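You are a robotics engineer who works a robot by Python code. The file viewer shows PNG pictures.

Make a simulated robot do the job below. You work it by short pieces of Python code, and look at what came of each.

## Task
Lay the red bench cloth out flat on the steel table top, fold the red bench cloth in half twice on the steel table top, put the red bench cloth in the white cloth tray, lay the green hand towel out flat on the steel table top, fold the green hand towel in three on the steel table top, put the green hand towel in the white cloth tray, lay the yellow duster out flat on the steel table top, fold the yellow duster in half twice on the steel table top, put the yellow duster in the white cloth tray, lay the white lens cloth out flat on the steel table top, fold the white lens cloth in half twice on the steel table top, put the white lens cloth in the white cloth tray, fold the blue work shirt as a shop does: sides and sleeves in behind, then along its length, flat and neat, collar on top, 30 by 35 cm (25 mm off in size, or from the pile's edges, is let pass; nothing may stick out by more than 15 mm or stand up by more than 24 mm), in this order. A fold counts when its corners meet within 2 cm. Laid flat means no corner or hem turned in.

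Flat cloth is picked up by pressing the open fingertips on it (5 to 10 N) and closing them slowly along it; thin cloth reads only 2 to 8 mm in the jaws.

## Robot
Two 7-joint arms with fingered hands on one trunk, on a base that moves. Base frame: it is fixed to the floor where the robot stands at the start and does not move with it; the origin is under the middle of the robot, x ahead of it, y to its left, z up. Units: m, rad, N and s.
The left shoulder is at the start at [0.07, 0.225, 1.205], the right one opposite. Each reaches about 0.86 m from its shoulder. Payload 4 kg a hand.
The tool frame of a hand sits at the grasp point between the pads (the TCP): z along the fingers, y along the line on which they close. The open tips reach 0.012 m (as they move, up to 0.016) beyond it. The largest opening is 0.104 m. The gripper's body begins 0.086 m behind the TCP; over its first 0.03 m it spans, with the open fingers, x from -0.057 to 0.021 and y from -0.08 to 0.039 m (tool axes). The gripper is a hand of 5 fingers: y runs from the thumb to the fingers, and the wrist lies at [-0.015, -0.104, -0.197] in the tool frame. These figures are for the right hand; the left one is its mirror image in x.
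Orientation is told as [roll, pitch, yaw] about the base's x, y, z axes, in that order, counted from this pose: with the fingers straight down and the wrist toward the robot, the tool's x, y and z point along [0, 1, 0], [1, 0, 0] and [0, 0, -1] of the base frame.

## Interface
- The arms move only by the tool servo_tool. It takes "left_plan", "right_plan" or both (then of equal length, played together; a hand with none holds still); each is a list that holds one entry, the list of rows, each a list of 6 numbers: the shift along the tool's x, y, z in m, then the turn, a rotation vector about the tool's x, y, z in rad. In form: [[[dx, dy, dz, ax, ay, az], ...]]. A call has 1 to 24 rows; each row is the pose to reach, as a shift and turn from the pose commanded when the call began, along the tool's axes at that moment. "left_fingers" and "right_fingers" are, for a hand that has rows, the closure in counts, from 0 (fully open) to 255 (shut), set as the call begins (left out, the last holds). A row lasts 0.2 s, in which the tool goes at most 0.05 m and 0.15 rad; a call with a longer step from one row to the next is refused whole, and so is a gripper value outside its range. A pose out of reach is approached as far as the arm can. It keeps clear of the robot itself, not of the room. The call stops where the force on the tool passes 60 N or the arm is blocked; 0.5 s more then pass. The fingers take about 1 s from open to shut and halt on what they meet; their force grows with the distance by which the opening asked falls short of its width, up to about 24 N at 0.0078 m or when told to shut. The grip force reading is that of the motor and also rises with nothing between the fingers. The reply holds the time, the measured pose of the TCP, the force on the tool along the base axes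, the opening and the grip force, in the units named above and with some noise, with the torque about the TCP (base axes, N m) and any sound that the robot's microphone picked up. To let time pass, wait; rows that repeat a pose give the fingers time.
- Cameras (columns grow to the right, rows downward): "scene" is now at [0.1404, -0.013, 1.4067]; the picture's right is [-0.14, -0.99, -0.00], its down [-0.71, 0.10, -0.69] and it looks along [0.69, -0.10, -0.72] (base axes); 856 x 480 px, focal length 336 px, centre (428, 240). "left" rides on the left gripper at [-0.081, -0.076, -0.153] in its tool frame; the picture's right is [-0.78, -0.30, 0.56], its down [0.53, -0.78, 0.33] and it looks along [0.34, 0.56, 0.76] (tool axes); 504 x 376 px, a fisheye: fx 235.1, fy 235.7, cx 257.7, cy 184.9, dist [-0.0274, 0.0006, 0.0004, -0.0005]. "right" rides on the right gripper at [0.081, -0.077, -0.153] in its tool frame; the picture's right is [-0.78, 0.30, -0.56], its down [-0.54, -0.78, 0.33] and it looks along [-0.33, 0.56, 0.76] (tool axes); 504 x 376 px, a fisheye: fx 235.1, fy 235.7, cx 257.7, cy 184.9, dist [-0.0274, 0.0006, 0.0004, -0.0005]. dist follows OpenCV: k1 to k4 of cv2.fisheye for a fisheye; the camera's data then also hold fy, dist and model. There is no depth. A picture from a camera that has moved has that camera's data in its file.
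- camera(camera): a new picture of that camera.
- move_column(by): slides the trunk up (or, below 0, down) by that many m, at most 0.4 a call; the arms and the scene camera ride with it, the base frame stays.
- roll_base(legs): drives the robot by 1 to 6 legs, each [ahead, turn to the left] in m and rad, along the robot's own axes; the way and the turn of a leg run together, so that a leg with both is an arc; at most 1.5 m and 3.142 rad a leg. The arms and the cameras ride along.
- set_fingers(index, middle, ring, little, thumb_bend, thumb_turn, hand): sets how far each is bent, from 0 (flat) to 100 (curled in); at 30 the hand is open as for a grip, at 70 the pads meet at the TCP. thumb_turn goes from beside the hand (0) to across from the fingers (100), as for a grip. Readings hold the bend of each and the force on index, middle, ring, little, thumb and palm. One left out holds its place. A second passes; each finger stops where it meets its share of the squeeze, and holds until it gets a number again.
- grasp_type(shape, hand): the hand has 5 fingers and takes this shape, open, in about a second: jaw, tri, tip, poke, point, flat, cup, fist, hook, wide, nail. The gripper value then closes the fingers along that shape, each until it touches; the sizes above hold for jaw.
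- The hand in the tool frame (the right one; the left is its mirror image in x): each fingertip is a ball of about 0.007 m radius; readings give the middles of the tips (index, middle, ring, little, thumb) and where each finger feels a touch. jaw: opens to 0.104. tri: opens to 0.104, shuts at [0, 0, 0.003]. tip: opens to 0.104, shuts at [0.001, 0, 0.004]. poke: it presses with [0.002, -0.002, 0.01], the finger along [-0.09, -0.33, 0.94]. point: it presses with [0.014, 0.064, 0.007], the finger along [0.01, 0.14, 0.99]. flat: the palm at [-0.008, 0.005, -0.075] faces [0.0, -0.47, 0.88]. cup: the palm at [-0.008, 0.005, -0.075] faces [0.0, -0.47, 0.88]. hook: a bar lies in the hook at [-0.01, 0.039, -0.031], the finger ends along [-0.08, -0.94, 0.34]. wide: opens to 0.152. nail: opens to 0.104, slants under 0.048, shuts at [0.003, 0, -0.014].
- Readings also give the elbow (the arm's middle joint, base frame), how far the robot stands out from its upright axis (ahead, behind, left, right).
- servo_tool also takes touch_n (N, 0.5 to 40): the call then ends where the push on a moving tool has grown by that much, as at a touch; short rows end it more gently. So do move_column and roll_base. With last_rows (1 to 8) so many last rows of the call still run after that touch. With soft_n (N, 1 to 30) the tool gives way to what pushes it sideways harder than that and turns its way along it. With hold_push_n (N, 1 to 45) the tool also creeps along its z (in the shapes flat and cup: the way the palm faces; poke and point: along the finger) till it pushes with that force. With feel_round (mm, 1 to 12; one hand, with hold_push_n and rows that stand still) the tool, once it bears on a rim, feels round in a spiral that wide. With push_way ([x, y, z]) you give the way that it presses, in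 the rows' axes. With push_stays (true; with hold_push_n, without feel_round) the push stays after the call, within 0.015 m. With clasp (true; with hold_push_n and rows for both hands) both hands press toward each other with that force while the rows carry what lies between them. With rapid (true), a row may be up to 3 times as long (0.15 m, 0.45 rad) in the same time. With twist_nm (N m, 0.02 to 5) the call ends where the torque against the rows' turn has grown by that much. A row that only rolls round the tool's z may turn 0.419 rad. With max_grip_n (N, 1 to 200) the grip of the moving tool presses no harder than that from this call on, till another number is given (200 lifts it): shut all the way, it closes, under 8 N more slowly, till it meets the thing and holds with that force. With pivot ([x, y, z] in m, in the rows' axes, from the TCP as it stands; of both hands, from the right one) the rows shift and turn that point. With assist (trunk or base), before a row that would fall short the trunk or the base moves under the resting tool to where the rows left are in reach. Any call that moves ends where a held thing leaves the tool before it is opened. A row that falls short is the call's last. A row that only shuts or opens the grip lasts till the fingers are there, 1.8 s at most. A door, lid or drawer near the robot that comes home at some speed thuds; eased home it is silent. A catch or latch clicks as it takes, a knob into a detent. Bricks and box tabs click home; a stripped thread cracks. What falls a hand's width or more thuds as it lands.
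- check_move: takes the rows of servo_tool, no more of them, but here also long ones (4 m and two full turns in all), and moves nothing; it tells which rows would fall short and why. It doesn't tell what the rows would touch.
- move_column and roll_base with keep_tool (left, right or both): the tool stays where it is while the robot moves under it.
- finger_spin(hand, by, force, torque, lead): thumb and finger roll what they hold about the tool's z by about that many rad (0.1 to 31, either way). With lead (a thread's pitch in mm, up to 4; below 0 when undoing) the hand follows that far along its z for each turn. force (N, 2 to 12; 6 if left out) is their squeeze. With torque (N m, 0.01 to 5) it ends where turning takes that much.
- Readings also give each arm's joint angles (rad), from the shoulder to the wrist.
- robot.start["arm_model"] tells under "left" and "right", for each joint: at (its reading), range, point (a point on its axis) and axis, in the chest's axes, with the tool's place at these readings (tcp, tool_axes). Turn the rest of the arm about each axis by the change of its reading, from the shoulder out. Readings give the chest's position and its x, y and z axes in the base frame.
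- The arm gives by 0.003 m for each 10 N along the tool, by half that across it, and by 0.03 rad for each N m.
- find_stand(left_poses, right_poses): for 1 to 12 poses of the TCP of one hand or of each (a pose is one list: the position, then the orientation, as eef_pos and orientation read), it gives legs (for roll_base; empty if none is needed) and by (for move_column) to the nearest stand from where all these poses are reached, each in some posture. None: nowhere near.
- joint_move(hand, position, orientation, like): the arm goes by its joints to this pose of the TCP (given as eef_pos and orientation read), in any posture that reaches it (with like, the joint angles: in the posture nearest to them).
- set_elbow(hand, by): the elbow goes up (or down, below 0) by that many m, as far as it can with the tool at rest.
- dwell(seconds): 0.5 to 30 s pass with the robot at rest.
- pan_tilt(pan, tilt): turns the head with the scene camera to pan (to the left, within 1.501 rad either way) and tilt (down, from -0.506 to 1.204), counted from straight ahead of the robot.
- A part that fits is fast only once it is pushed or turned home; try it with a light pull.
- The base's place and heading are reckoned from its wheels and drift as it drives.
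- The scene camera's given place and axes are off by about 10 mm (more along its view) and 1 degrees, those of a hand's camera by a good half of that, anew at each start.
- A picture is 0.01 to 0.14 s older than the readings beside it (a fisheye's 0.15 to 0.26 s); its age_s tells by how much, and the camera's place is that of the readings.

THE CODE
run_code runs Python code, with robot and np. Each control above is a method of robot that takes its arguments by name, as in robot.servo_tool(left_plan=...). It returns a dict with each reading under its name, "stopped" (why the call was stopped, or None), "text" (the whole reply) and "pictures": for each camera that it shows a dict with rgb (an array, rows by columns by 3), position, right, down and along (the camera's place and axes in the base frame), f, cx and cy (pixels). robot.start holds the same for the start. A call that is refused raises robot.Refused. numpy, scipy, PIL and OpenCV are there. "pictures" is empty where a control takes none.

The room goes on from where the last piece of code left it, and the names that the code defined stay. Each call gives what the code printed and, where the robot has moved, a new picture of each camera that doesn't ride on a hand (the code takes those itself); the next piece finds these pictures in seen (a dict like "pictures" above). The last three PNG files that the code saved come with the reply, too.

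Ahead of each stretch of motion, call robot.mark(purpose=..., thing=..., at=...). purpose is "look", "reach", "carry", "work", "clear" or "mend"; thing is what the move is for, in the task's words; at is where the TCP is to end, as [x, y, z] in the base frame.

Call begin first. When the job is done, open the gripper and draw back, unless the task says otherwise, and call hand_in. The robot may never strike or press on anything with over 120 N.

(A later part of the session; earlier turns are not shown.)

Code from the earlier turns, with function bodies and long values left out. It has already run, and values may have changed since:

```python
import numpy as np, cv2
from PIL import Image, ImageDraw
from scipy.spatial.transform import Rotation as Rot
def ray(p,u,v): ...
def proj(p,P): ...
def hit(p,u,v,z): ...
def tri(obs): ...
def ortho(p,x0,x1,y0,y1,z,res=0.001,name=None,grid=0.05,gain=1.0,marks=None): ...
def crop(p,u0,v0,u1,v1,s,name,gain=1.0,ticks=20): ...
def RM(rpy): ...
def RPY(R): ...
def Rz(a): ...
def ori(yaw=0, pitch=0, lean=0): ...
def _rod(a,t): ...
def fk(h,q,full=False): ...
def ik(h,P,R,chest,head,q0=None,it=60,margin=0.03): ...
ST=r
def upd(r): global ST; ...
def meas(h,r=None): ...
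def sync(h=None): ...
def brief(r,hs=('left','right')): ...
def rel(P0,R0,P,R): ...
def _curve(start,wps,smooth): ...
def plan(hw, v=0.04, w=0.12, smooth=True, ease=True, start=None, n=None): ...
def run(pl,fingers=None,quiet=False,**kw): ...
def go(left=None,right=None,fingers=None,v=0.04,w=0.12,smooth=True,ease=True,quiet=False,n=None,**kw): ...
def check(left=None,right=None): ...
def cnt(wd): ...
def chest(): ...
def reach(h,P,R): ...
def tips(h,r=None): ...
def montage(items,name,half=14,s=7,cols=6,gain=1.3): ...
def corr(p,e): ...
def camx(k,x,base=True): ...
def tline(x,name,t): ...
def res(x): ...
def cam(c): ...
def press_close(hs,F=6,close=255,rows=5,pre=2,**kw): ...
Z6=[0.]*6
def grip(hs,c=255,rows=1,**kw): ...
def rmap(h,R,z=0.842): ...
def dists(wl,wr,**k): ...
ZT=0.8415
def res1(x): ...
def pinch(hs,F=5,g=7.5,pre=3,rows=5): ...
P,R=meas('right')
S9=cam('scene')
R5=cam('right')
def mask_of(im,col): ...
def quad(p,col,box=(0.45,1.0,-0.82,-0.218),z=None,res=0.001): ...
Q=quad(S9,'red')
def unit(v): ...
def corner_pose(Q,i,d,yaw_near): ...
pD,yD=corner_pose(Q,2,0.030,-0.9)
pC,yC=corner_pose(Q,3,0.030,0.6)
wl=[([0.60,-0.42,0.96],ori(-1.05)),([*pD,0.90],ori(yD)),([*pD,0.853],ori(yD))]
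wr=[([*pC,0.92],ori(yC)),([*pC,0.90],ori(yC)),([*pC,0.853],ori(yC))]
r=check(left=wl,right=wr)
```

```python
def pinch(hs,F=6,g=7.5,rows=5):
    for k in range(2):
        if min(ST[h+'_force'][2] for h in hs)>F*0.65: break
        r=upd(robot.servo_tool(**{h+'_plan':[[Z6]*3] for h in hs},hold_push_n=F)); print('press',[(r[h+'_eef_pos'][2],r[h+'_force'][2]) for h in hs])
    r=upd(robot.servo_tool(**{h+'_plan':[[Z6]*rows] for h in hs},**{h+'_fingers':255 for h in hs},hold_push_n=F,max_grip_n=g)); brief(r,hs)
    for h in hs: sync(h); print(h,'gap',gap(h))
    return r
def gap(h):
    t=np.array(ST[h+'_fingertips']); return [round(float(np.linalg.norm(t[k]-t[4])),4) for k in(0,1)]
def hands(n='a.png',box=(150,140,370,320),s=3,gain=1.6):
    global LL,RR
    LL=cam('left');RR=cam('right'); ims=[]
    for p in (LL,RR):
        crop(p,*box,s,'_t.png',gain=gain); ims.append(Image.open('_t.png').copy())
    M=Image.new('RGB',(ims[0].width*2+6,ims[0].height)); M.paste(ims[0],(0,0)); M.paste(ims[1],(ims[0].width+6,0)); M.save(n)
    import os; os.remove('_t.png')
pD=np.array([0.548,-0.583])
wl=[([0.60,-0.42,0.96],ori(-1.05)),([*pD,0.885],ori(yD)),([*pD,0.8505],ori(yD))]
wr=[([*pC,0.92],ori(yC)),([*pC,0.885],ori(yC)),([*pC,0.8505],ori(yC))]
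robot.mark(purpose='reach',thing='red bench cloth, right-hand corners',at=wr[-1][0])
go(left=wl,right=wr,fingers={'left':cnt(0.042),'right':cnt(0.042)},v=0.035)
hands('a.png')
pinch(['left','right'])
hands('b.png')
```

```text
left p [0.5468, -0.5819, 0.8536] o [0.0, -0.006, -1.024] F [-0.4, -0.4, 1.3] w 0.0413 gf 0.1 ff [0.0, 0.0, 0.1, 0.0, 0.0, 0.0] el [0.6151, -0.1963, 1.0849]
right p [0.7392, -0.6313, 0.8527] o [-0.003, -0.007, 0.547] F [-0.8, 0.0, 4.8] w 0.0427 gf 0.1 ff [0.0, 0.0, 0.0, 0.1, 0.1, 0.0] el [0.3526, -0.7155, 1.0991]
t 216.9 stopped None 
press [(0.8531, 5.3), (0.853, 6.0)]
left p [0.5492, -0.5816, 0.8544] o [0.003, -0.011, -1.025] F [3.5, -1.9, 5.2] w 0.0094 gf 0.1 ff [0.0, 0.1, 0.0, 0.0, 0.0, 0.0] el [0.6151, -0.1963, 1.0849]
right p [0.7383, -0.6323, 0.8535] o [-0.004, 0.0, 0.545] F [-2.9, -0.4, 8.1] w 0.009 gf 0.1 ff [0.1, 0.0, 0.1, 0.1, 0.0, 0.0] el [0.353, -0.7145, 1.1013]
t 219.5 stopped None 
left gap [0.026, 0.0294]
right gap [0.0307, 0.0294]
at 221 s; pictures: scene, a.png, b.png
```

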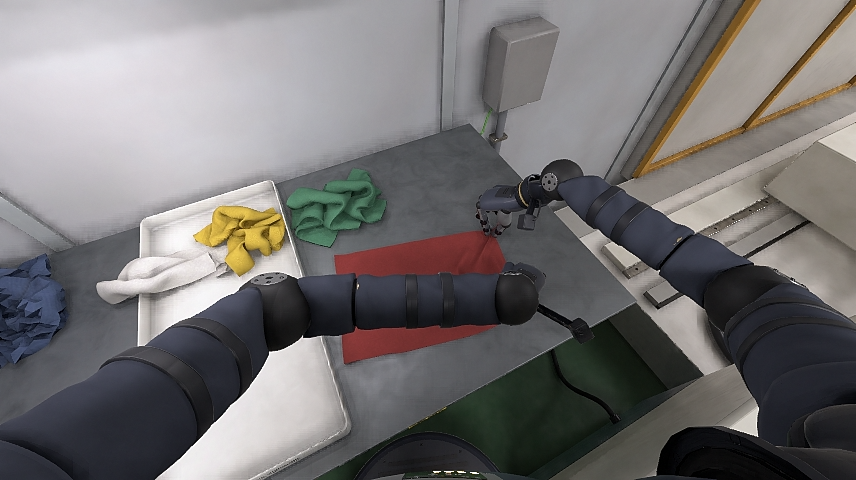

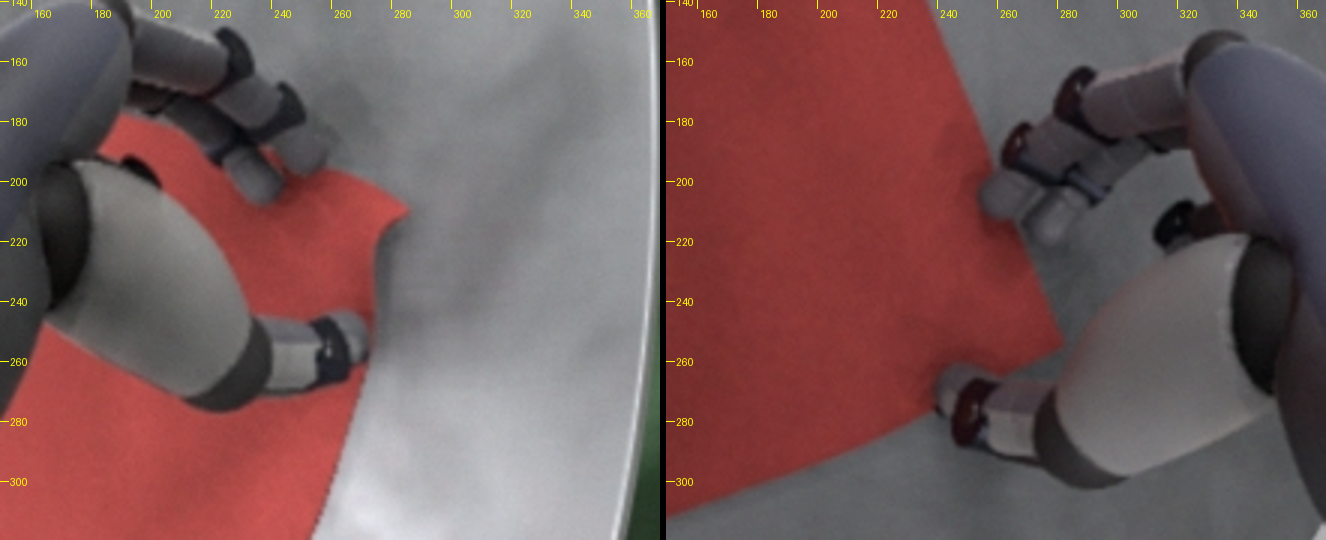

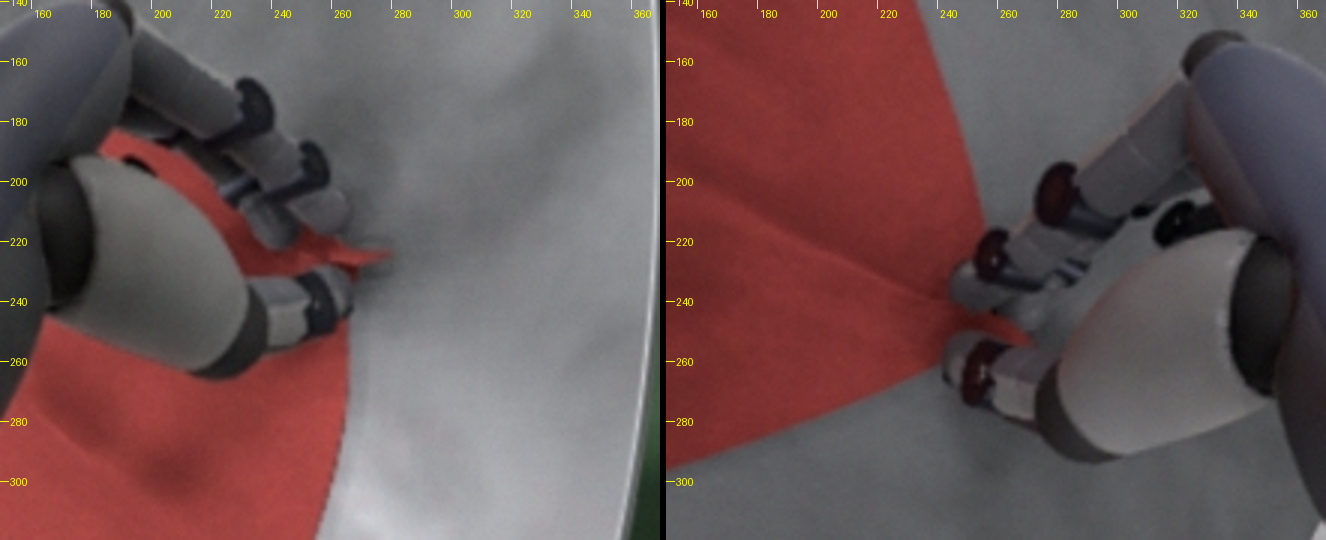

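```python
r=upd(robot.servo_tool(left_plan=[[Z6]*3],right_plan=[[Z6]*3])); brief(r); print(gap('left'),gap('right'))
sync(); Pl,Rl=meas('left');Pr,Rr=meas('right')
robot.mark(purpose='work',thing='red bench cloth, first fold',at=[0.82,-0.30,0.86])
go(left=[(Pl+[0,0,0.022],Rl)],right=[(Pr+[0,0,0.022],Rr)],v=0.012); sync(); print(gap('left'),gap('right'))
hands('b.png')
```

```text
left p [0.5498, -0.5838, 0.8526] o [0.005, -0.013, -1.025] F [5.5, -1.6, 5.1] w 0.0001 gf 7.3 ff [0.0, 0.1, 0.0, 0.1, 0.0, 0.1] el [0.6151, -0.1963, 1.0849]
right p [0.7388, -0.6315, 0.8521] o [-0.004, 0.002, 0.547] F [-4.8, 0.4, 7.3] w 0.0 gf 7.4 ff [0.0, 0.0, 0.1, 0.0, 0.0, 0.1] el [0.3496, -0.7154, 1.0996]
t 221.8 stopped None 
[0.0138, 0.0183] [0.0158, 0.0169]
left p [0.5495, -0.5817, 0.8711] o [-0.003, -0.005, -1.025] F [2.2, -0.5, 0.7] w 0.0001 gf 7.4 ff [0.0, 0.1, 0.1, 0.0, 0.1, 0.0] el [0.6125, -0.1926, 1.0773]
right p [0.7389, -0.6299, 0.8711] o [-0.002, -0.002, 0.55] F [-2.3, -0.6, -0.2] w 0.0 gf 7.6 ff [0.0, 0.1, 0.1, 0.1, 0.0, 0.0] el [0.3498, -0.7217, 1.1087]
t 222.6 stopped None 
[0.0138, 0.0169] [0.0158, 0.0169]
at 223 s; pictures: scene, b.png
```

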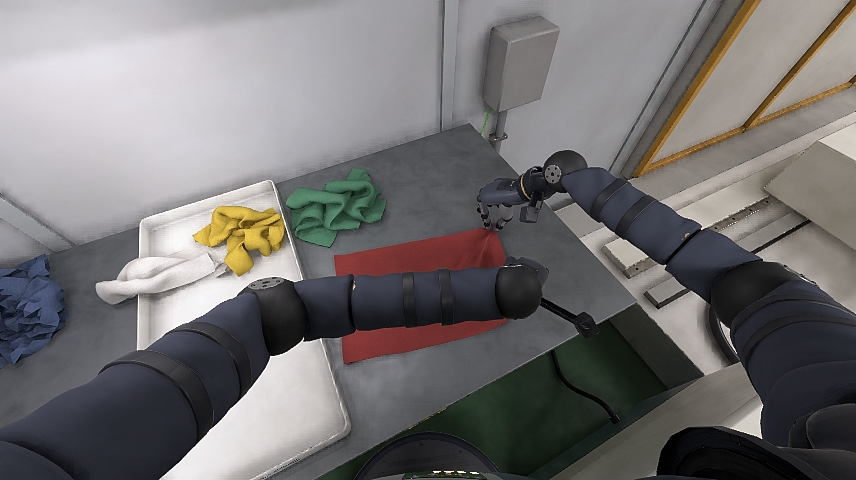

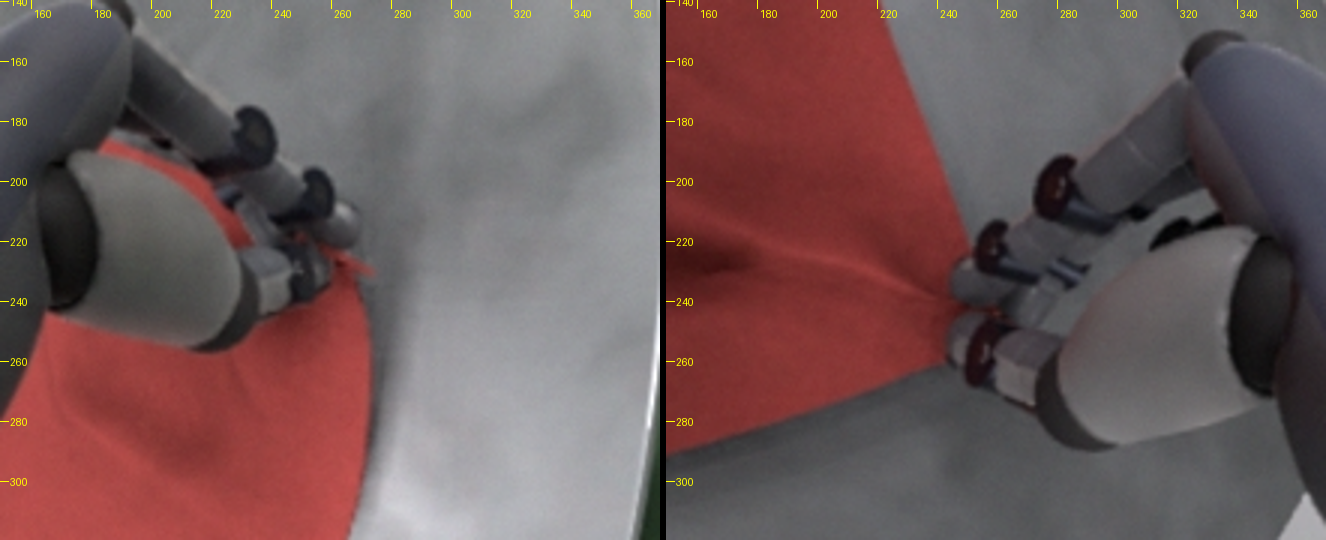

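```python
def rot(ax,a): return Rot.from_rotvec(unit(ax)*a).as_matrix()
Pl,Rl=meas('left');Pr,Rr=meas('right')
u=np.r_[unit(Q[0]+Q[1]-Q[2]-Q[3]),0]; e2=np.r_[unit(Q[0]+Q[3]-Q[1]-Q[2]),0]; up=np.array([0,0,1.])
ax=np.cross(up,u)
Pl=Pl+0.002*e2; Pr=Pr-0.002*e2
def way(P,R,lst): return [(P+s*u+[0,0,z-P[2]],rot(ax,a)@R) for s,z,a in lst]
lst=[(-0.03,0.872,0),(-0.005,0.915,0),(0.06,0.955,0.08),(0.15,0.97,0.2)]
wl=way(Pl,Rl,lst); wr=way(Pr,Rr,lst)
r=check(left=wl,right=wr)
if 'every row is in reach' in r['text']:
    go(left=wl,right=wr,v=0.022,max_grip_n=6); sync(); print(gap('left'),gap('right'))
    S9=cam('scene'); ortho(S9,0.48,0.9,-0.75,-0.2,ZT+0.002,res=0.0007,name='a.png',gain=1.3)
    hands('b.png',box=(0,0,504,376),s=1)
```

```text
every row is in reach
left fingertips at the last pose, as now bent (base frame): [[0.574, -0.444, 0.969], [0.595, -0.443, 0.968], [0.604, -0.409, 1.031], [0.613, -0.4, 1.034], [0.582, -0.432, 0.968]]
right fingertips at the last pose, as now bent (base frame): [[0.765, -0.48, 0.967], [0.774, -0.494, 0.969], [0.782, -0.496, 1.039], [0.787, -0.506, 1.045], [0.756, -0.492, 0.969]]
left p [0.5814, -0.438, 0.9696] o [-0.138, -0.142, -1.013] F [0.9, -0.1, 1.1] w 0.0001 gf 6.0 ff [0.0, 0.0, 0.0, 0.0, 0.1, 0.0] el [0.6678, -0.0248, 1.0927]
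right p [0.7689, -0.4865, 0.969] o [-0.143, 0.131, 0.537] F [-0.6, 0.4, 0.9] w 0.0 gf 6.2 ff [0.0, 0.0, 0.0, 0.0, 0.1, 0.0] el [0.437, -0.6802, 1.1267]
t 226.2 stopped None 
[0.0136, 0.016] [0.0161, 0.0169]
at 227 s; pictures: scene, a.png, b.png
```

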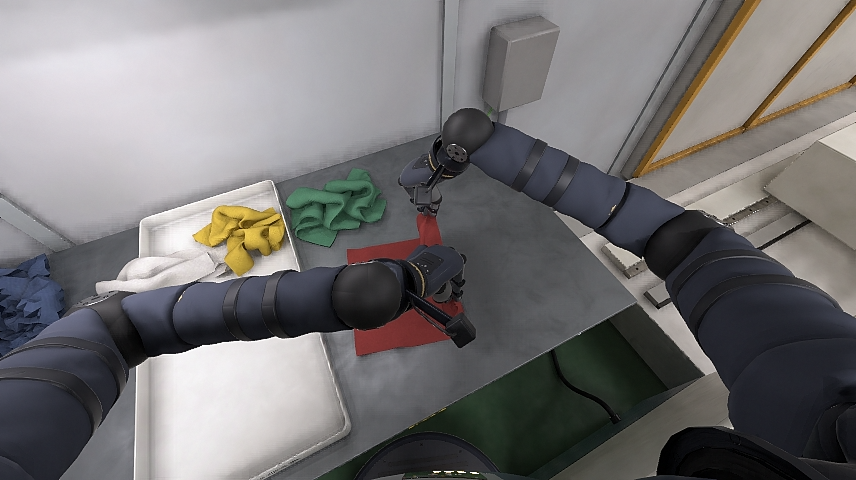

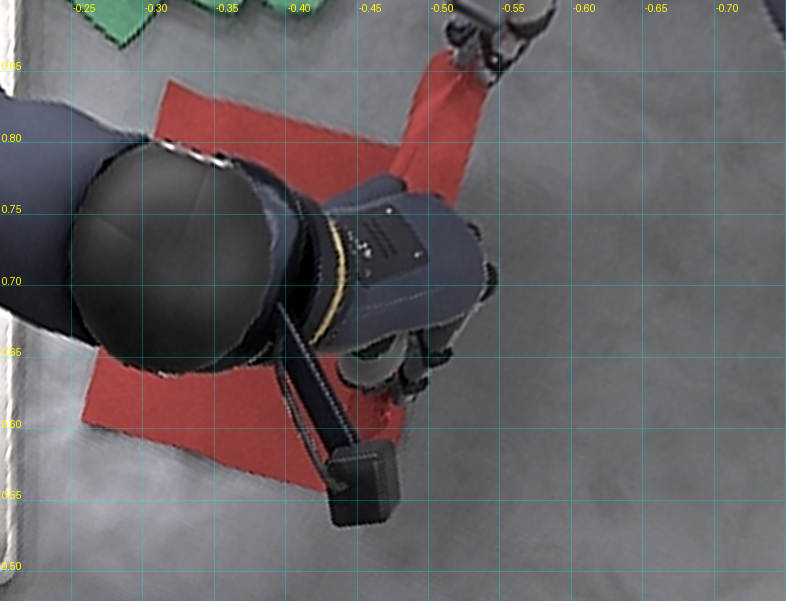

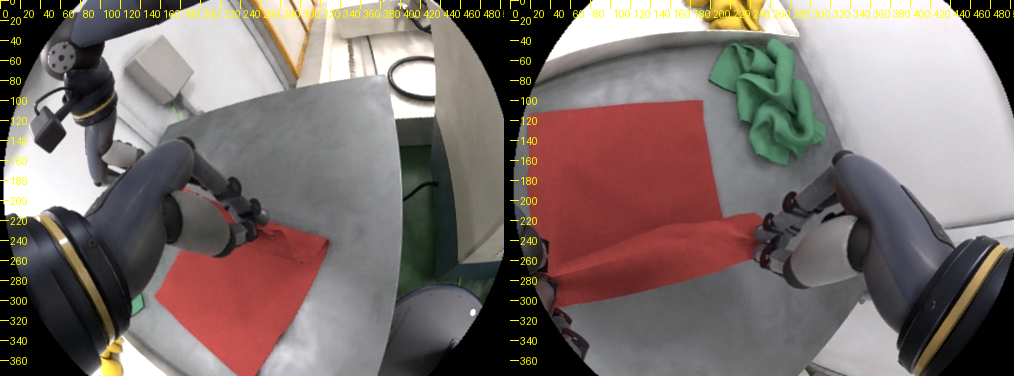

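```python
A_=np.array([0.604,-0.258,0]);B_=np.array([0.843,-0.318,0]); e2=unit(B_-A_); u=np.array([-e2[1],e2[0],0]); ax=np.cross(up,u)
m=(A_+B_)/2-0.021*u
Pl,Rl=meas('left');Pr,Rr=meas('right')
def dest(P,R,lst): return [(P+s*u+[0,0,z],rot(ax,a)@R) for s,z,a in lst]
lst=[(-0.075,0.945,0.1),(-0.02,0.895,0.2),(0,0.866,0.25)]
wl=dest(m-0.0965*e2,Rl,lst); wr=dest(m+0.0965*e2,Rr,lst)
r=check(left=wl,right=wr)
if 'every row is in reach' in r['text']:
    go(left=wl,right=wr,v=0.02); sync(); print(gap('left'),gap('right'))
    hands('b.png',box=(130,130,370,330),s=3)
```

```text
every row is in reach
left fingertips at the last pose, as now bent (base frame): [[0.617, -0.289, 0.867], [0.638, -0.289, 0.865], [0.651, -0.243, 0.917], [0.661, -0.233, 0.917], [0.627, -0.278, 0.862]]
right fingertips at the last pose, as now bent (base frame): [[0.809, -0.326, 0.862], [0.817, -0.34, 0.867], [0.83, -0.325, 0.934], [0.835, -0.333, 0.943], [0.799, -0.337, 0.868]]
left p [0.6257, -0.2835, 0.8678] o [-0.331, -0.314, -0.973] F [1.3, -0.8, -0.3] w 0.0001 gf 6.7 ff [0.0, 0.1, 0.0, 0.0, 0.1, 0.0] el [0.58, 0.1757, 1.1173]
right p [0.8111, -0.3301, 0.8651] o [-0.329, 0.309, 0.493] F [-0.2, -0.4, 0.9] w 0.0 gf 6.5 ff [0.0, 0.0, 0.0, 0.0, 0.0, 0.0] el [0.5308, -0.5166, 1.129]
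t 230.1 stopped None 
[0.0154, 0.0159] [0.0161, 0.0169]
at 230 s; pictures: scene, b.png
```

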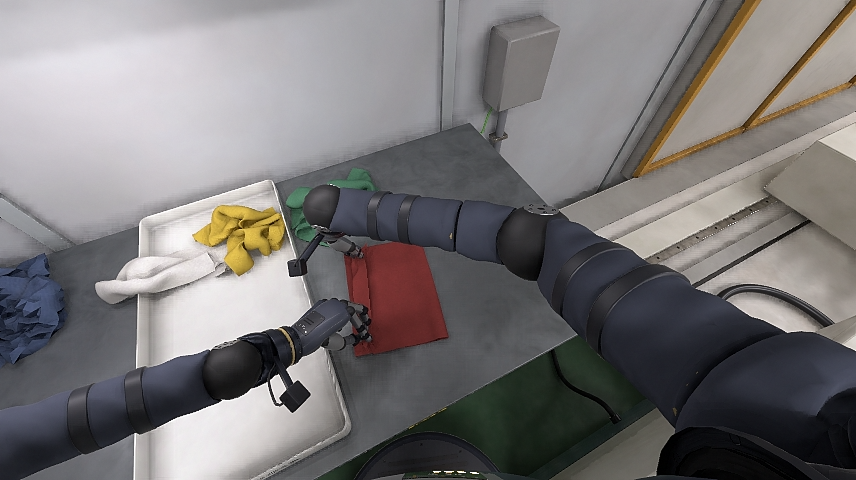

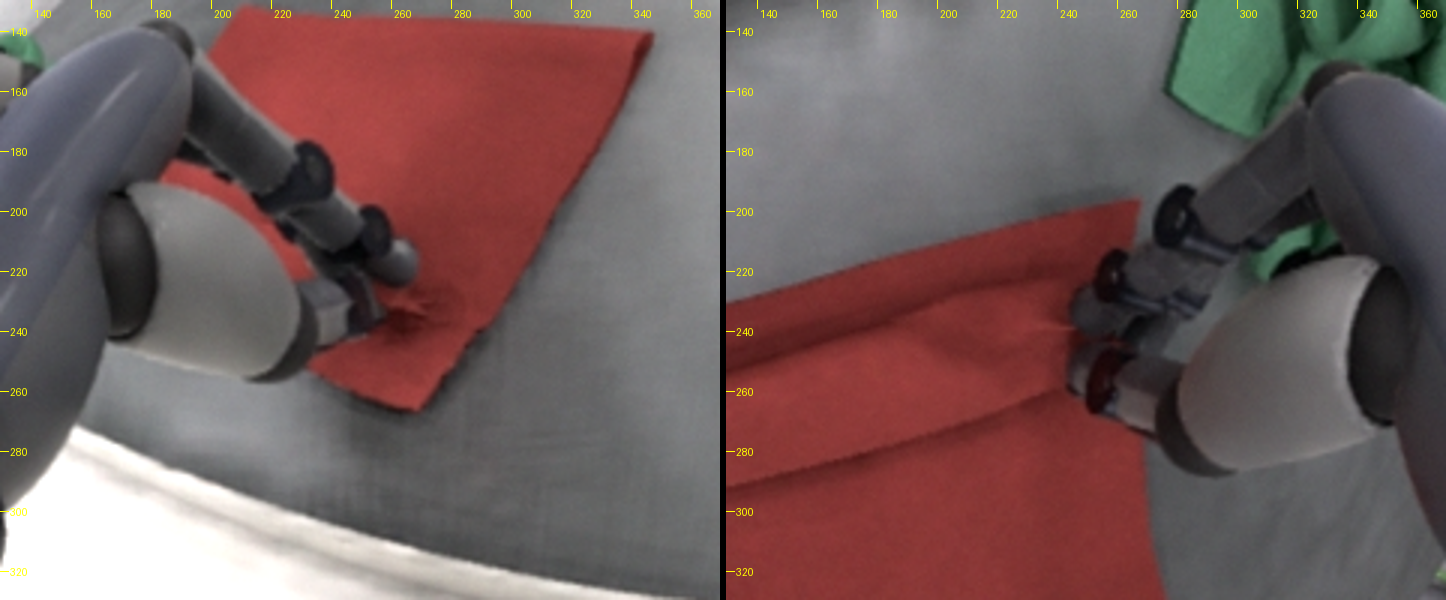

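```python
S9=cam('scene'); ortho(S9,0.5,0.88,-0.58,-0.22,ZT+0.005,res=0.0005,name='a.png',gain=1.5,grid=0.02)
print(hit(LL,347,140,ZT+0.008),hit(LL,209,131,ZT+0.008),hit(LL,269,266,ZT+0.004),hit(RR,267,196,ZT+0.002))
```

```text
[ 0.557  -0.4151  0.8495] [ 0.81   -0.4833  0.8495] [ 0.6028 -0.2535  0.8455] [ 0.8444 -0.3142  0.8435]
at 230 s; pictures: a.png
```

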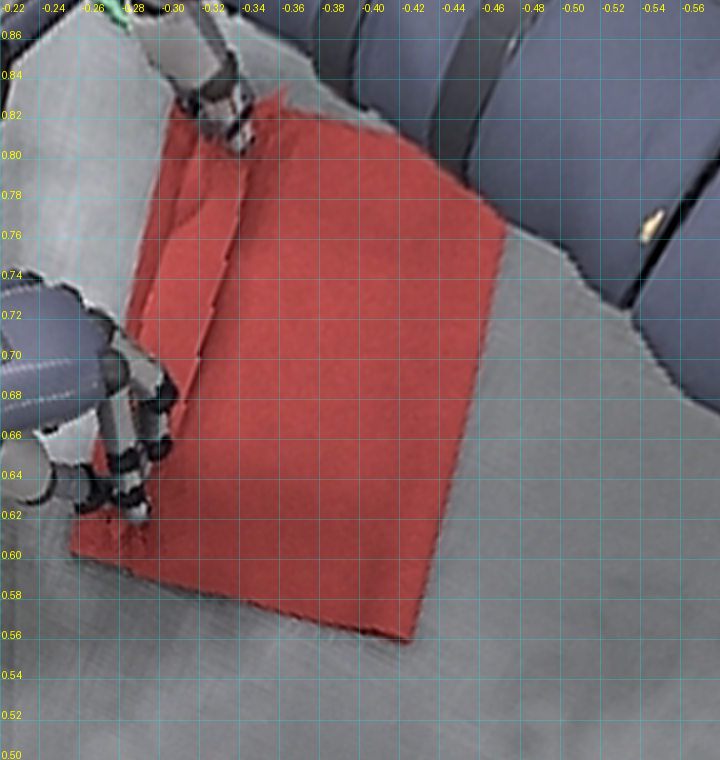

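```python
A_=np.array([0.603,-0.255,0]);B_=np.array([0.844,-0.316,0]); m0=(A_+B_)/2
Pl,Rl=meas('left');Pr,Rr=meas('right')
lst=[(-0.09,0.935,0.0),(-0.19,0.975,0.0),(-0.12,0.945,0.2),(-0.066,0.884,0.33)]
wl=dest(m0-0.0965*e2,Rl,lst); wr=dest(m0+0.0965*e2,Rr,lst)
r=check(left=wl,right=wr)
if 'every row is in reach' in r['text']:
    go(left=wl,right=wr,v=0.022); sync(); print(gap('left'),gap('right'))
    hands('b.png',box=(130,110,370,310),s=3)
    S9=cam('scene'); ortho(S9,0.5,0.88,-0.58,-0.22,ZT+0.005,res=0.0005,name='a.png',gain=1.5,grid=0.02)
```

```text
every row is in reach
left fingertips at the last pose, as now bent (base frame): [[0.606, -0.331, 0.885], [0.626, -0.332, 0.881], [0.643, -0.272, 0.915], [0.652, -0.263, 0.912], [0.614, -0.323, 0.877]]
right fingertips at the last pose, as now bent (base frame): [[0.798, -0.371, 0.88], [0.807, -0.382, 0.889], [0.825, -0.347, 0.947], [0.831, -0.352, 0.957], [0.789, -0.379, 0.89]]
left p [0.6137, -0.3279, 0.8827] o [-0.605, -0.523, -0.854] F [2.3, -0.7, 0.6] w 0.0001 gf 6.2 ff [0.1, 0.0, 0.0, 0.0, 0.1, 0.1] el [0.5243, 0.1622, 1.0628]
right p [0.8053, -0.3742, 0.887] o [-0.612, 0.516, 0.382] F [-2.5, 1.7, -0.7] w 0.0 gf 6.6 ff [0.0, 0.0, 0.1, 0.0, 0.0, 0.0] el [0.5435, -0.4966, 1.1533]
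t 234.4 stopped None 
[0.0142, 0.0147] [0.0156, 0.0173]
at 235 s; pictures: scene, b.png, a.png
```

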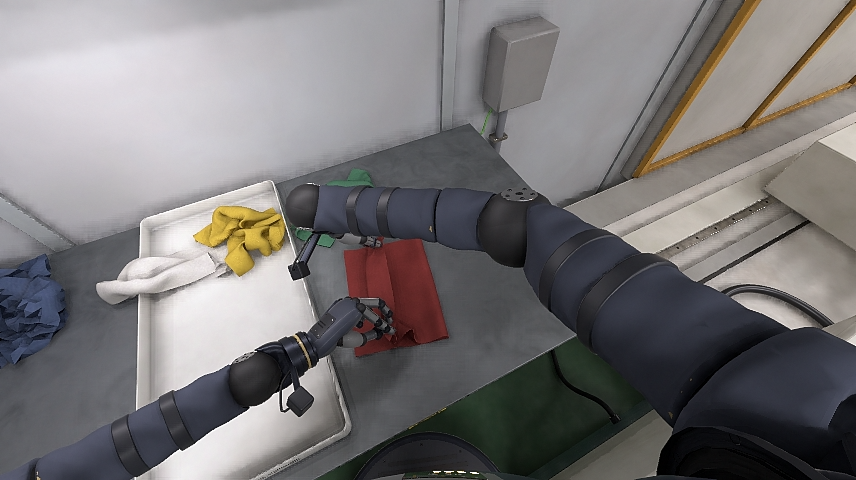

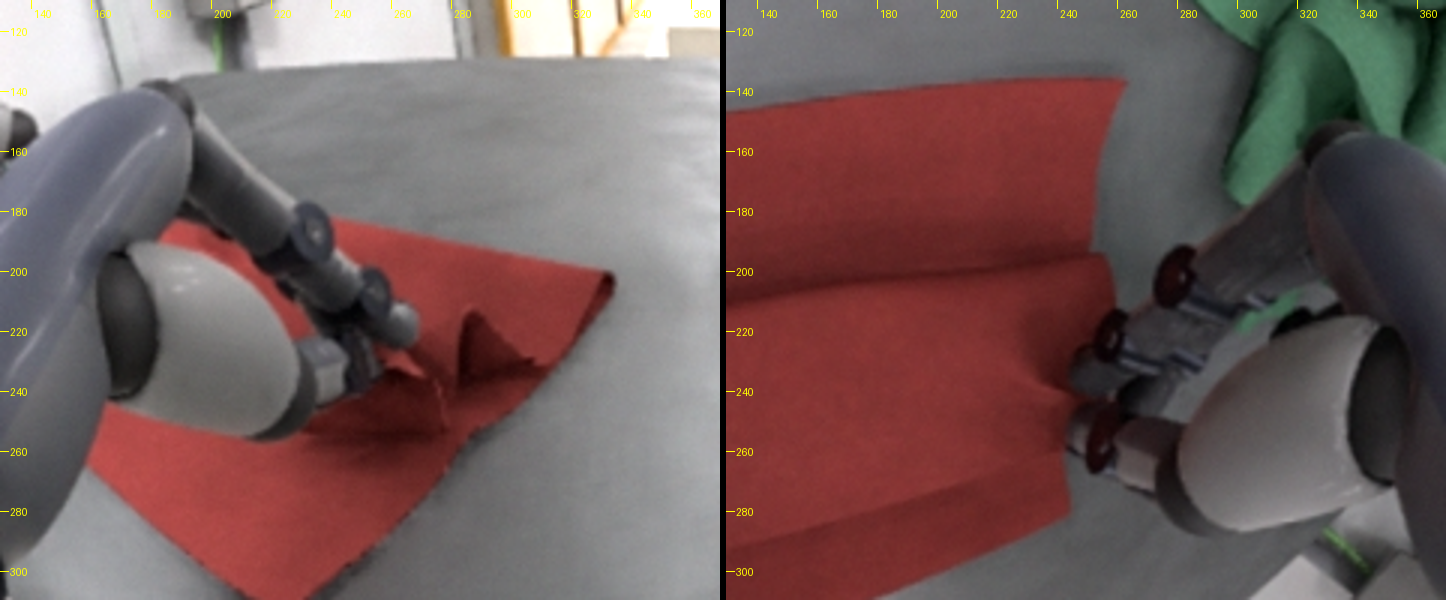

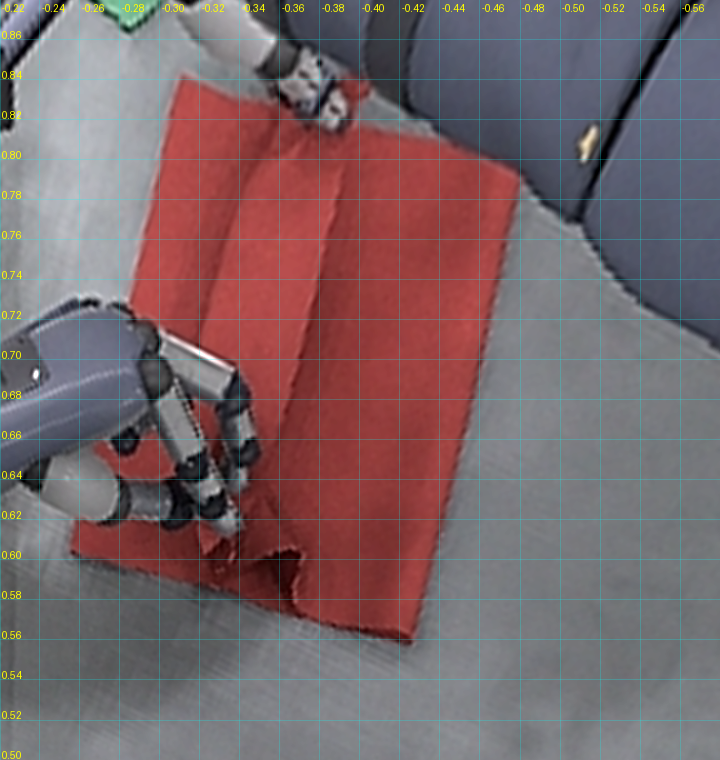

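```python
Pl,Rl=meas('left');Pr,Rr=meas('right')
lst=[(-0.12,0.96,-0.1),(-0.23,0.995,-0.35),(-0.325,0.95,-0.5),(-0.265,0.985,-0.4),(-0.198,1.0,-0.25)]
wl=dest(m0-0.095*e2,Rl,lst); wr=dest(m0+0.095*e2,Rr,lst)
lst2=[(-0.125,0.97,-0.1),(-0.078,0.92,0.0),(-0.062,0.886,0.0)]
wl2=dest(m0-0.095*e2,Rl,lst2); wr2=dest(m0+0.095*e2,Rr,lst2)
r=check(left=wl+wl2,right=wr+wr2)
if 'every row is in reach' in r['text']:
    go(left=wl,right=wr,v=0.028); sync(); print(gap('left'),gap('right'))
    hands('b.png',box=(110,110,390,376),s=2)
    print(cam('left')['position']); ortho(LL,0.5,0.88,-0.58,-0.22,ZT+0.002,res=0.0006,name='a.png',gain=1.5,grid=0.02)
```

```text
every row is in reach
left fingertips at the last pose, as now bent (base frame): [[0.608, -0.325, 0.888], [0.629, -0.328, 0.885], [0.645, -0.267, 0.919], [0.654, -0.258, 0.915], [0.619, -0.319, 0.88]]
right fingertips at the last pose, as now bent (base frame): [[0.793, -0.366, 0.879], [0.803, -0.377, 0.886], [0.82, -0.342, 0.946], [0.826, -0.347, 0.956], [0.785, -0.374, 0.889]]
left p [0.5824, -0.4545, 1.0006] o [-0.388, -0.37, -0.955] F [0.4, -0.1, 0.1] w 0.0001 gf 6.2 ff [0.0, 0.0, 0.1, 0.0, 0.1, 0.1] el [0.6522, 0.0273, 1.079]
right p [0.7689, -0.5008, 0.9994] o [-0.399, 0.361, 0.467] F [-0.8, 0.5, -0.5] w 0.0 gf 5.5 ff [0.0, 0.0, 0.1, 0.0, 0.0, 0.0] el [0.4881, -0.6739, 1.1937]
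t 239.1 stopped None 
[0.014, 0.0132] [0.0153, 0.0167]
[ 0.4802 -0.3455  1.1335]
at 240 s; pictures: scene, b.png, a.png
```

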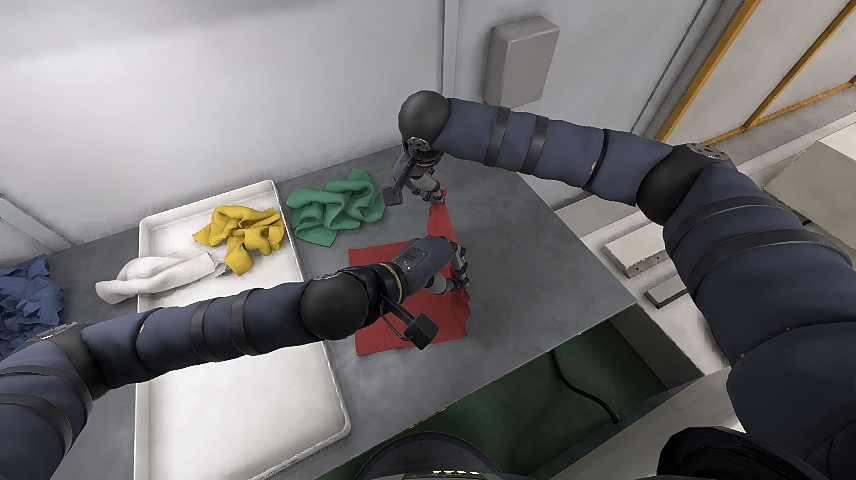

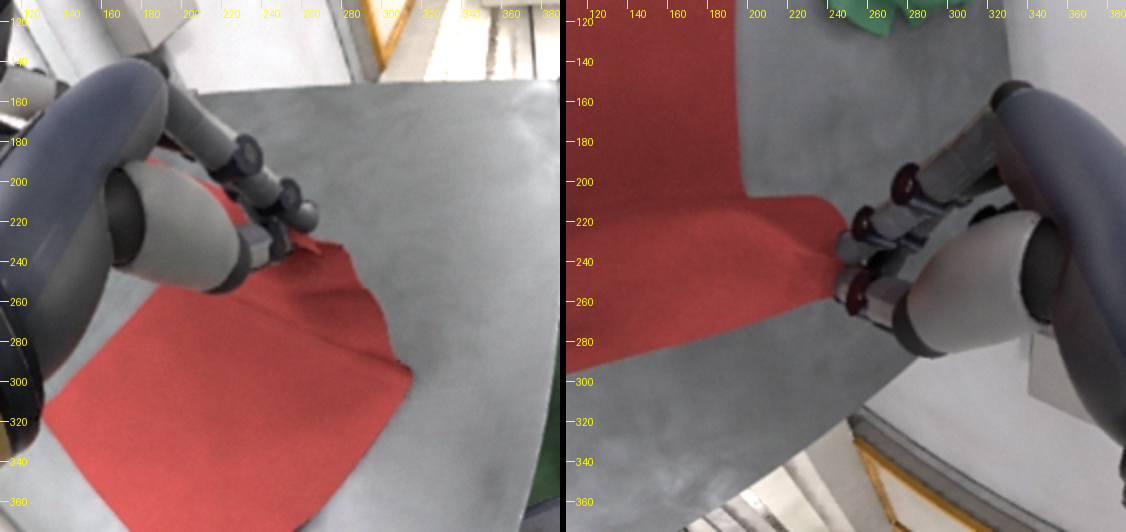

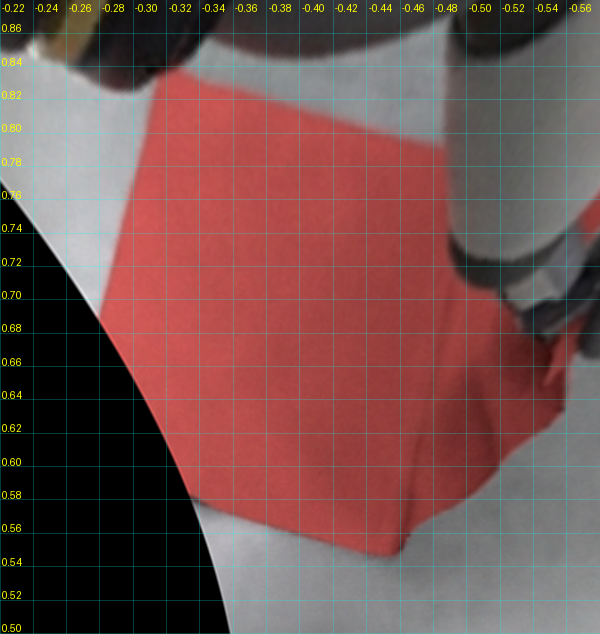

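```python
go(left=wl2,right=wr2,v=0.02); sync(); print(gap('left'),gap('right'))
hands('b.png',box=(130,110,370,310),s=3)
S9=cam('scene'); ortho(S9,0.5,0.88,-0.58,-0.22,ZT+0.005,res=0.0005,name='a.png',gain=1.5,grid=0.02)
```

```text
left p [0.616, -0.3207, 0.8867] o [-0.604, -0.519, -0.853] F [-0.2, -1.0, -0.4] w 0.0001 gf 5.7 ff [0.0, 0.0, 0.0, 0.1, 0.0, 0.0] el [0.5246, 0.1714, 1.069]
right p [0.7964, -0.3683, 0.8874] o [-0.61, 0.515, 0.387] F [-0.1, -0.1, -0.2] w 0.0 gf 6.6 ff [0.1, 0.0, 0.0, 0.1, 0.1, 0.1] el [0.5459, -0.4998, 1.1521]
t 243.1 stopped None 
[0.014, 0.0132] [0.0153, 0.0167]
at 243 s; pictures: scene, b.png, a.png
```

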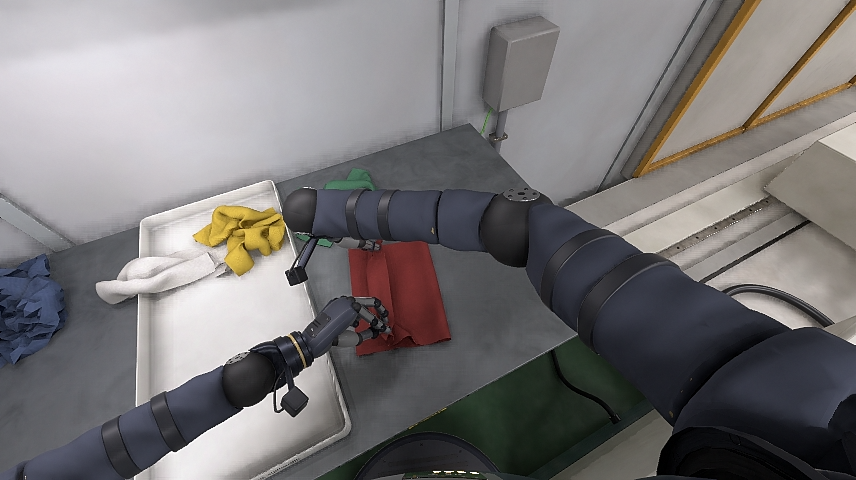

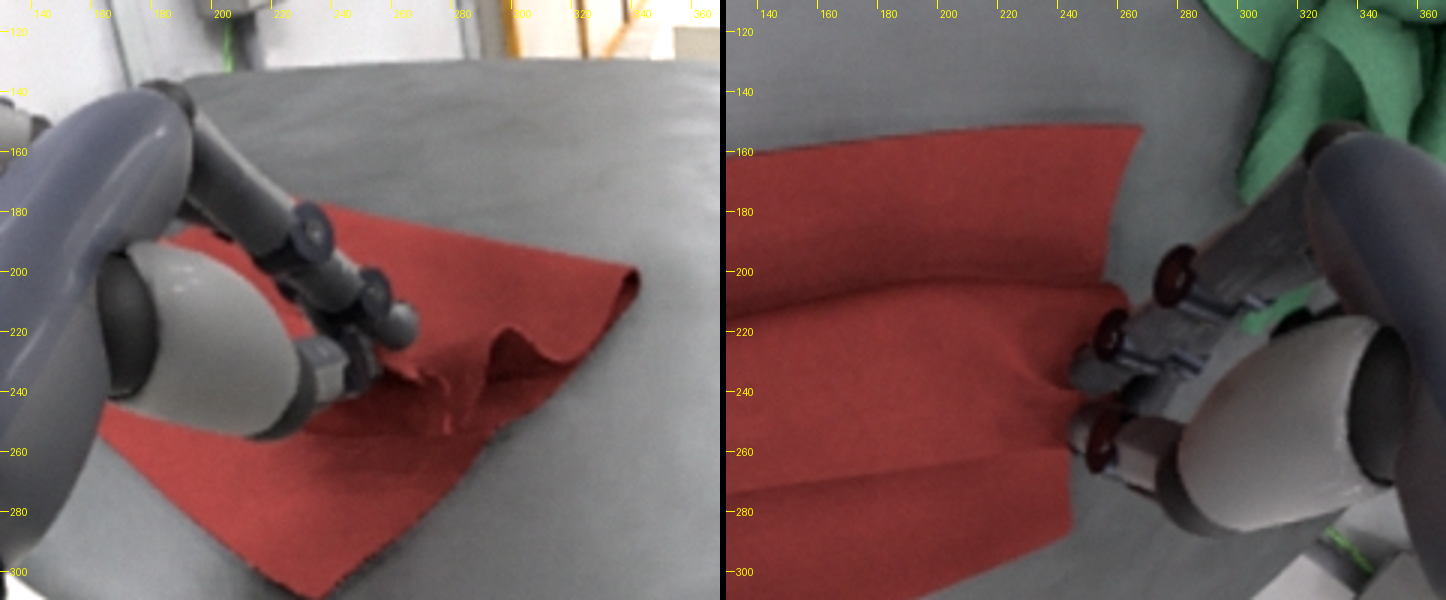

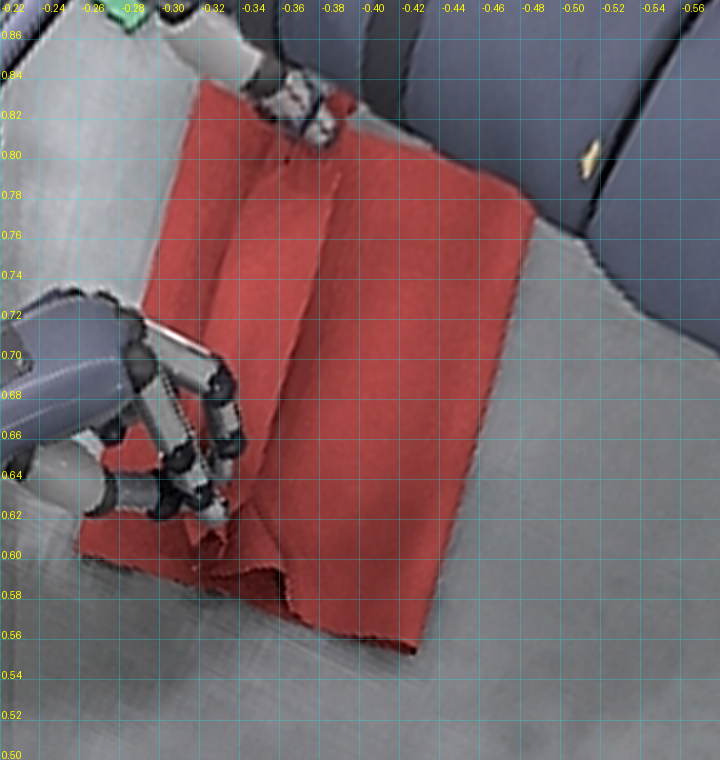

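```python
robot.mark(purpose='mend',thing='red bench cloth, first fold',at=[0.79,-0.40,0.89])
Pl,Rl=meas('left');Pr,Rr=meas('right')
A_=np.array([0.603,-0.258,0]);B_=np.array([0.842,-0.321,0]); m0=(A_+B_)/2; e2=unit(B_-A_); u=np.array([-e2[1],e2[0],0]); ax=np.cross(up,u)
lst=[(-0.12,0.955,-0.1),(-0.22,0.985,-0.3),(-0.305,0.945,-0.4),(-0.20,0.955,-0.2),(-0.135,0.925,-0.05),(-0.10,0.89,0)]
wl=dest(m0-0.095*e2,Rl,lst); wr=dest(m0+0.095*e2,Rr,lst)
r=check(left=wl,right=wr)
if 'every row is in reach' in r['text']:
    go(left=wl,right=wr,v=0.028); sync(); print(gap('left'),gap('right'))
    hands('b.png',box=(130,110,370,310),s=3)
    S9=cam('scene'); ortho(S9,0.5,0.88,-0.58,-0.22,ZT+0.005,res=0.0005,name='a.png',gain=1.5,grid=0.02)
```

```text
every row is in reach
left fingertips at the last pose, as now bent (base frame): [[0.597, -0.366, 0.891], [0.618, -0.367, 0.888], [0.634, -0.307, 0.922], [0.643, -0.299, 0.919], [0.607, -0.36, 0.884]]
right fingertips at the last pose, as now bent (base frame): [[0.784, -0.407, 0.882], [0.792, -0.418, 0.891], [0.81, -0.383, 0.949], [0.816, -0.388, 0.96], [0.776, -0.416, 0.893]]
left p [0.6059, -0.3612, 0.8908] o [-0.604, -0.521, -0.857] F [2.1, -0.1, 1.6] w 0.0001 gf 6.0 ff [0.1, 0.0, 0.0, 0.0, 0.0, 0.0] el [0.5416, 0.1445, 1.0502]
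right p [0.7884, -0.4103, 0.8885] o [-0.605, 0.516, 0.394] F [0.1, 0.2, 0.0] w 0.0 gf 5.3 ff [0.0, 0.0, 0.0, 0.1, 0.0, 0.0] el [0.5375, -0.5423, 1.1495]
t 247.9 stopped None 
[0.0145, 0.0108] [0.0153, 0.0167]
at 249 s; pictures: scene, b.png, a.png
```

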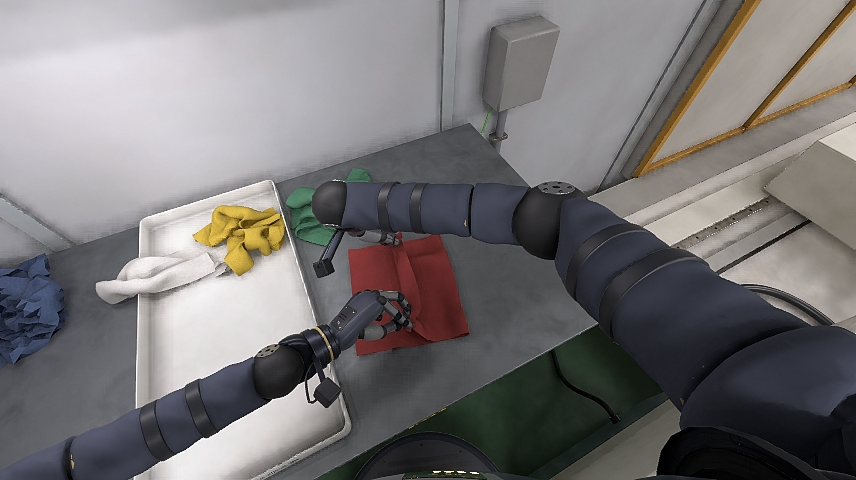

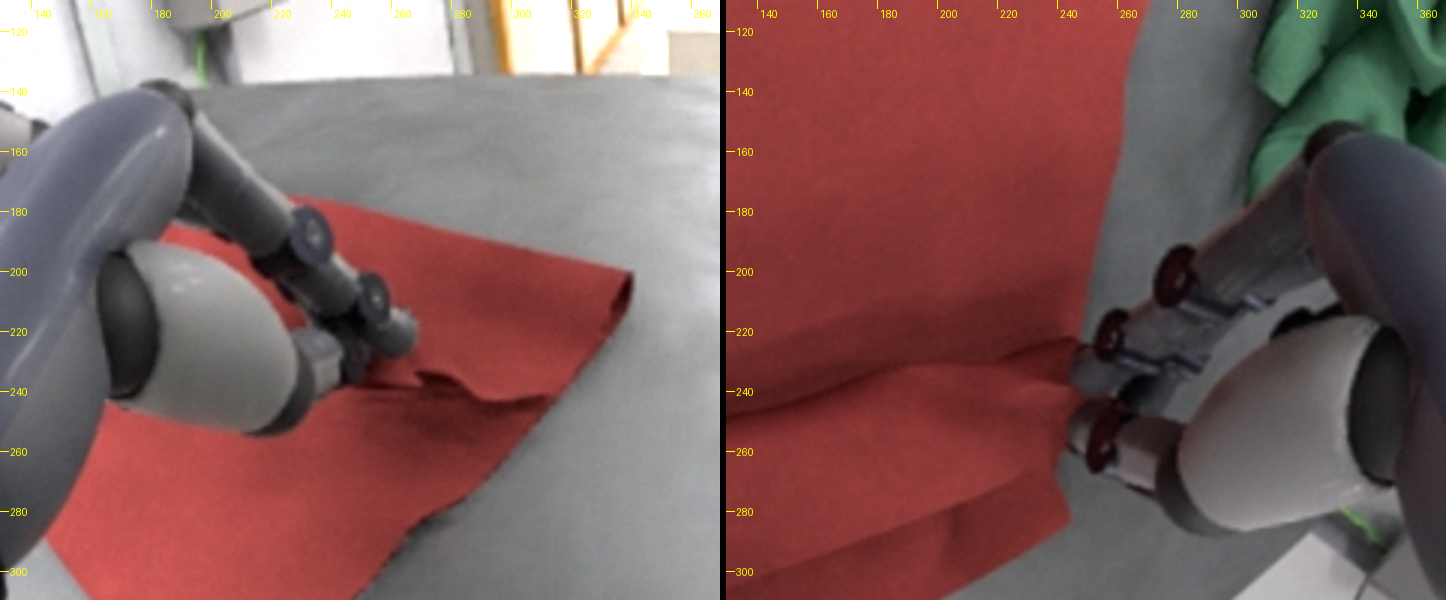

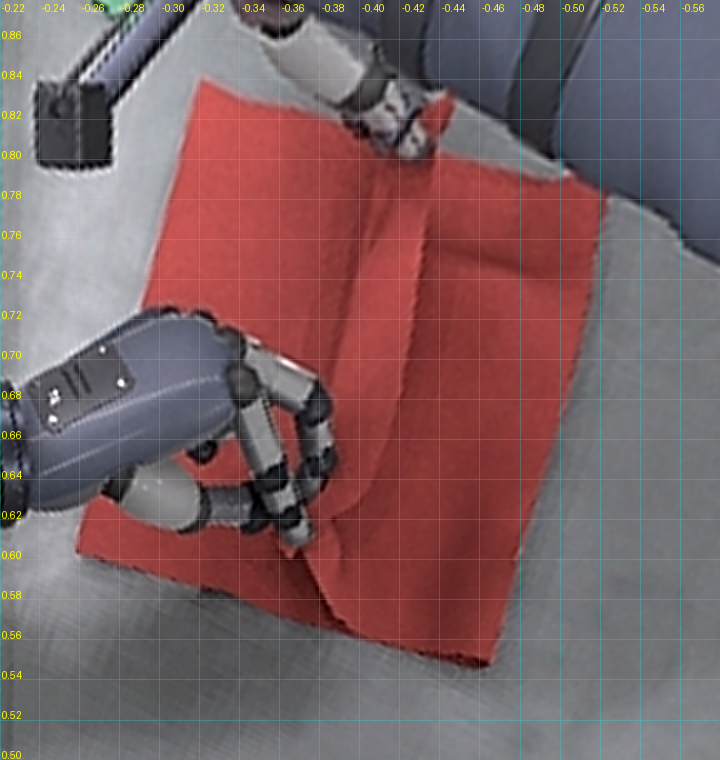

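```python
Pl,Rl=meas('left');Pr,Rr=meas('right')
robot.mark(purpose='work',thing='red bench cloth, first fold',at=[0.795,-0.38,0.885])
go(left=[(Pl+0.03*u+0.001*e2+[0,0,-0.003],Rl)],right=[(Pr+0.03*u-0.001*e2+[0,0,-0.002],Rr)],v=0.012); sync(); print(gap('left'),gap('right'))
S9=cam('scene'); ortho(S9,0.5,0.88,-0.58,-0.22,ZT+0.005,res=0.0005,name='a.png',gain=1.5,grid=0.02)
```

```text
left p [0.6145, -0.3329, 0.8875] o [-0.603, -0.521, -0.851] F [0.0, 0.1, 0.0] w 0.0001 gf 5.8 ff [0.0, 0.0, 0.0, 0.1, 0.0, 0.0] el [0.5294, 0.1607, 1.0631]
right p [0.7967, -0.3811, 0.8858] o [-0.602, 0.517, 0.392] F [0.2, -0.2, -0.5] w 0.0 gf 6.2 ff [0.1, 0.0, 0.0, 0.0, 0.1, 0.1] el [0.5427, -0.5162, 1.1496]
t 249.9 stopped None 
[0.0131, 0.0113] [0.0153, 0.0167]
at 250 s; pictures: scene, a.png
```

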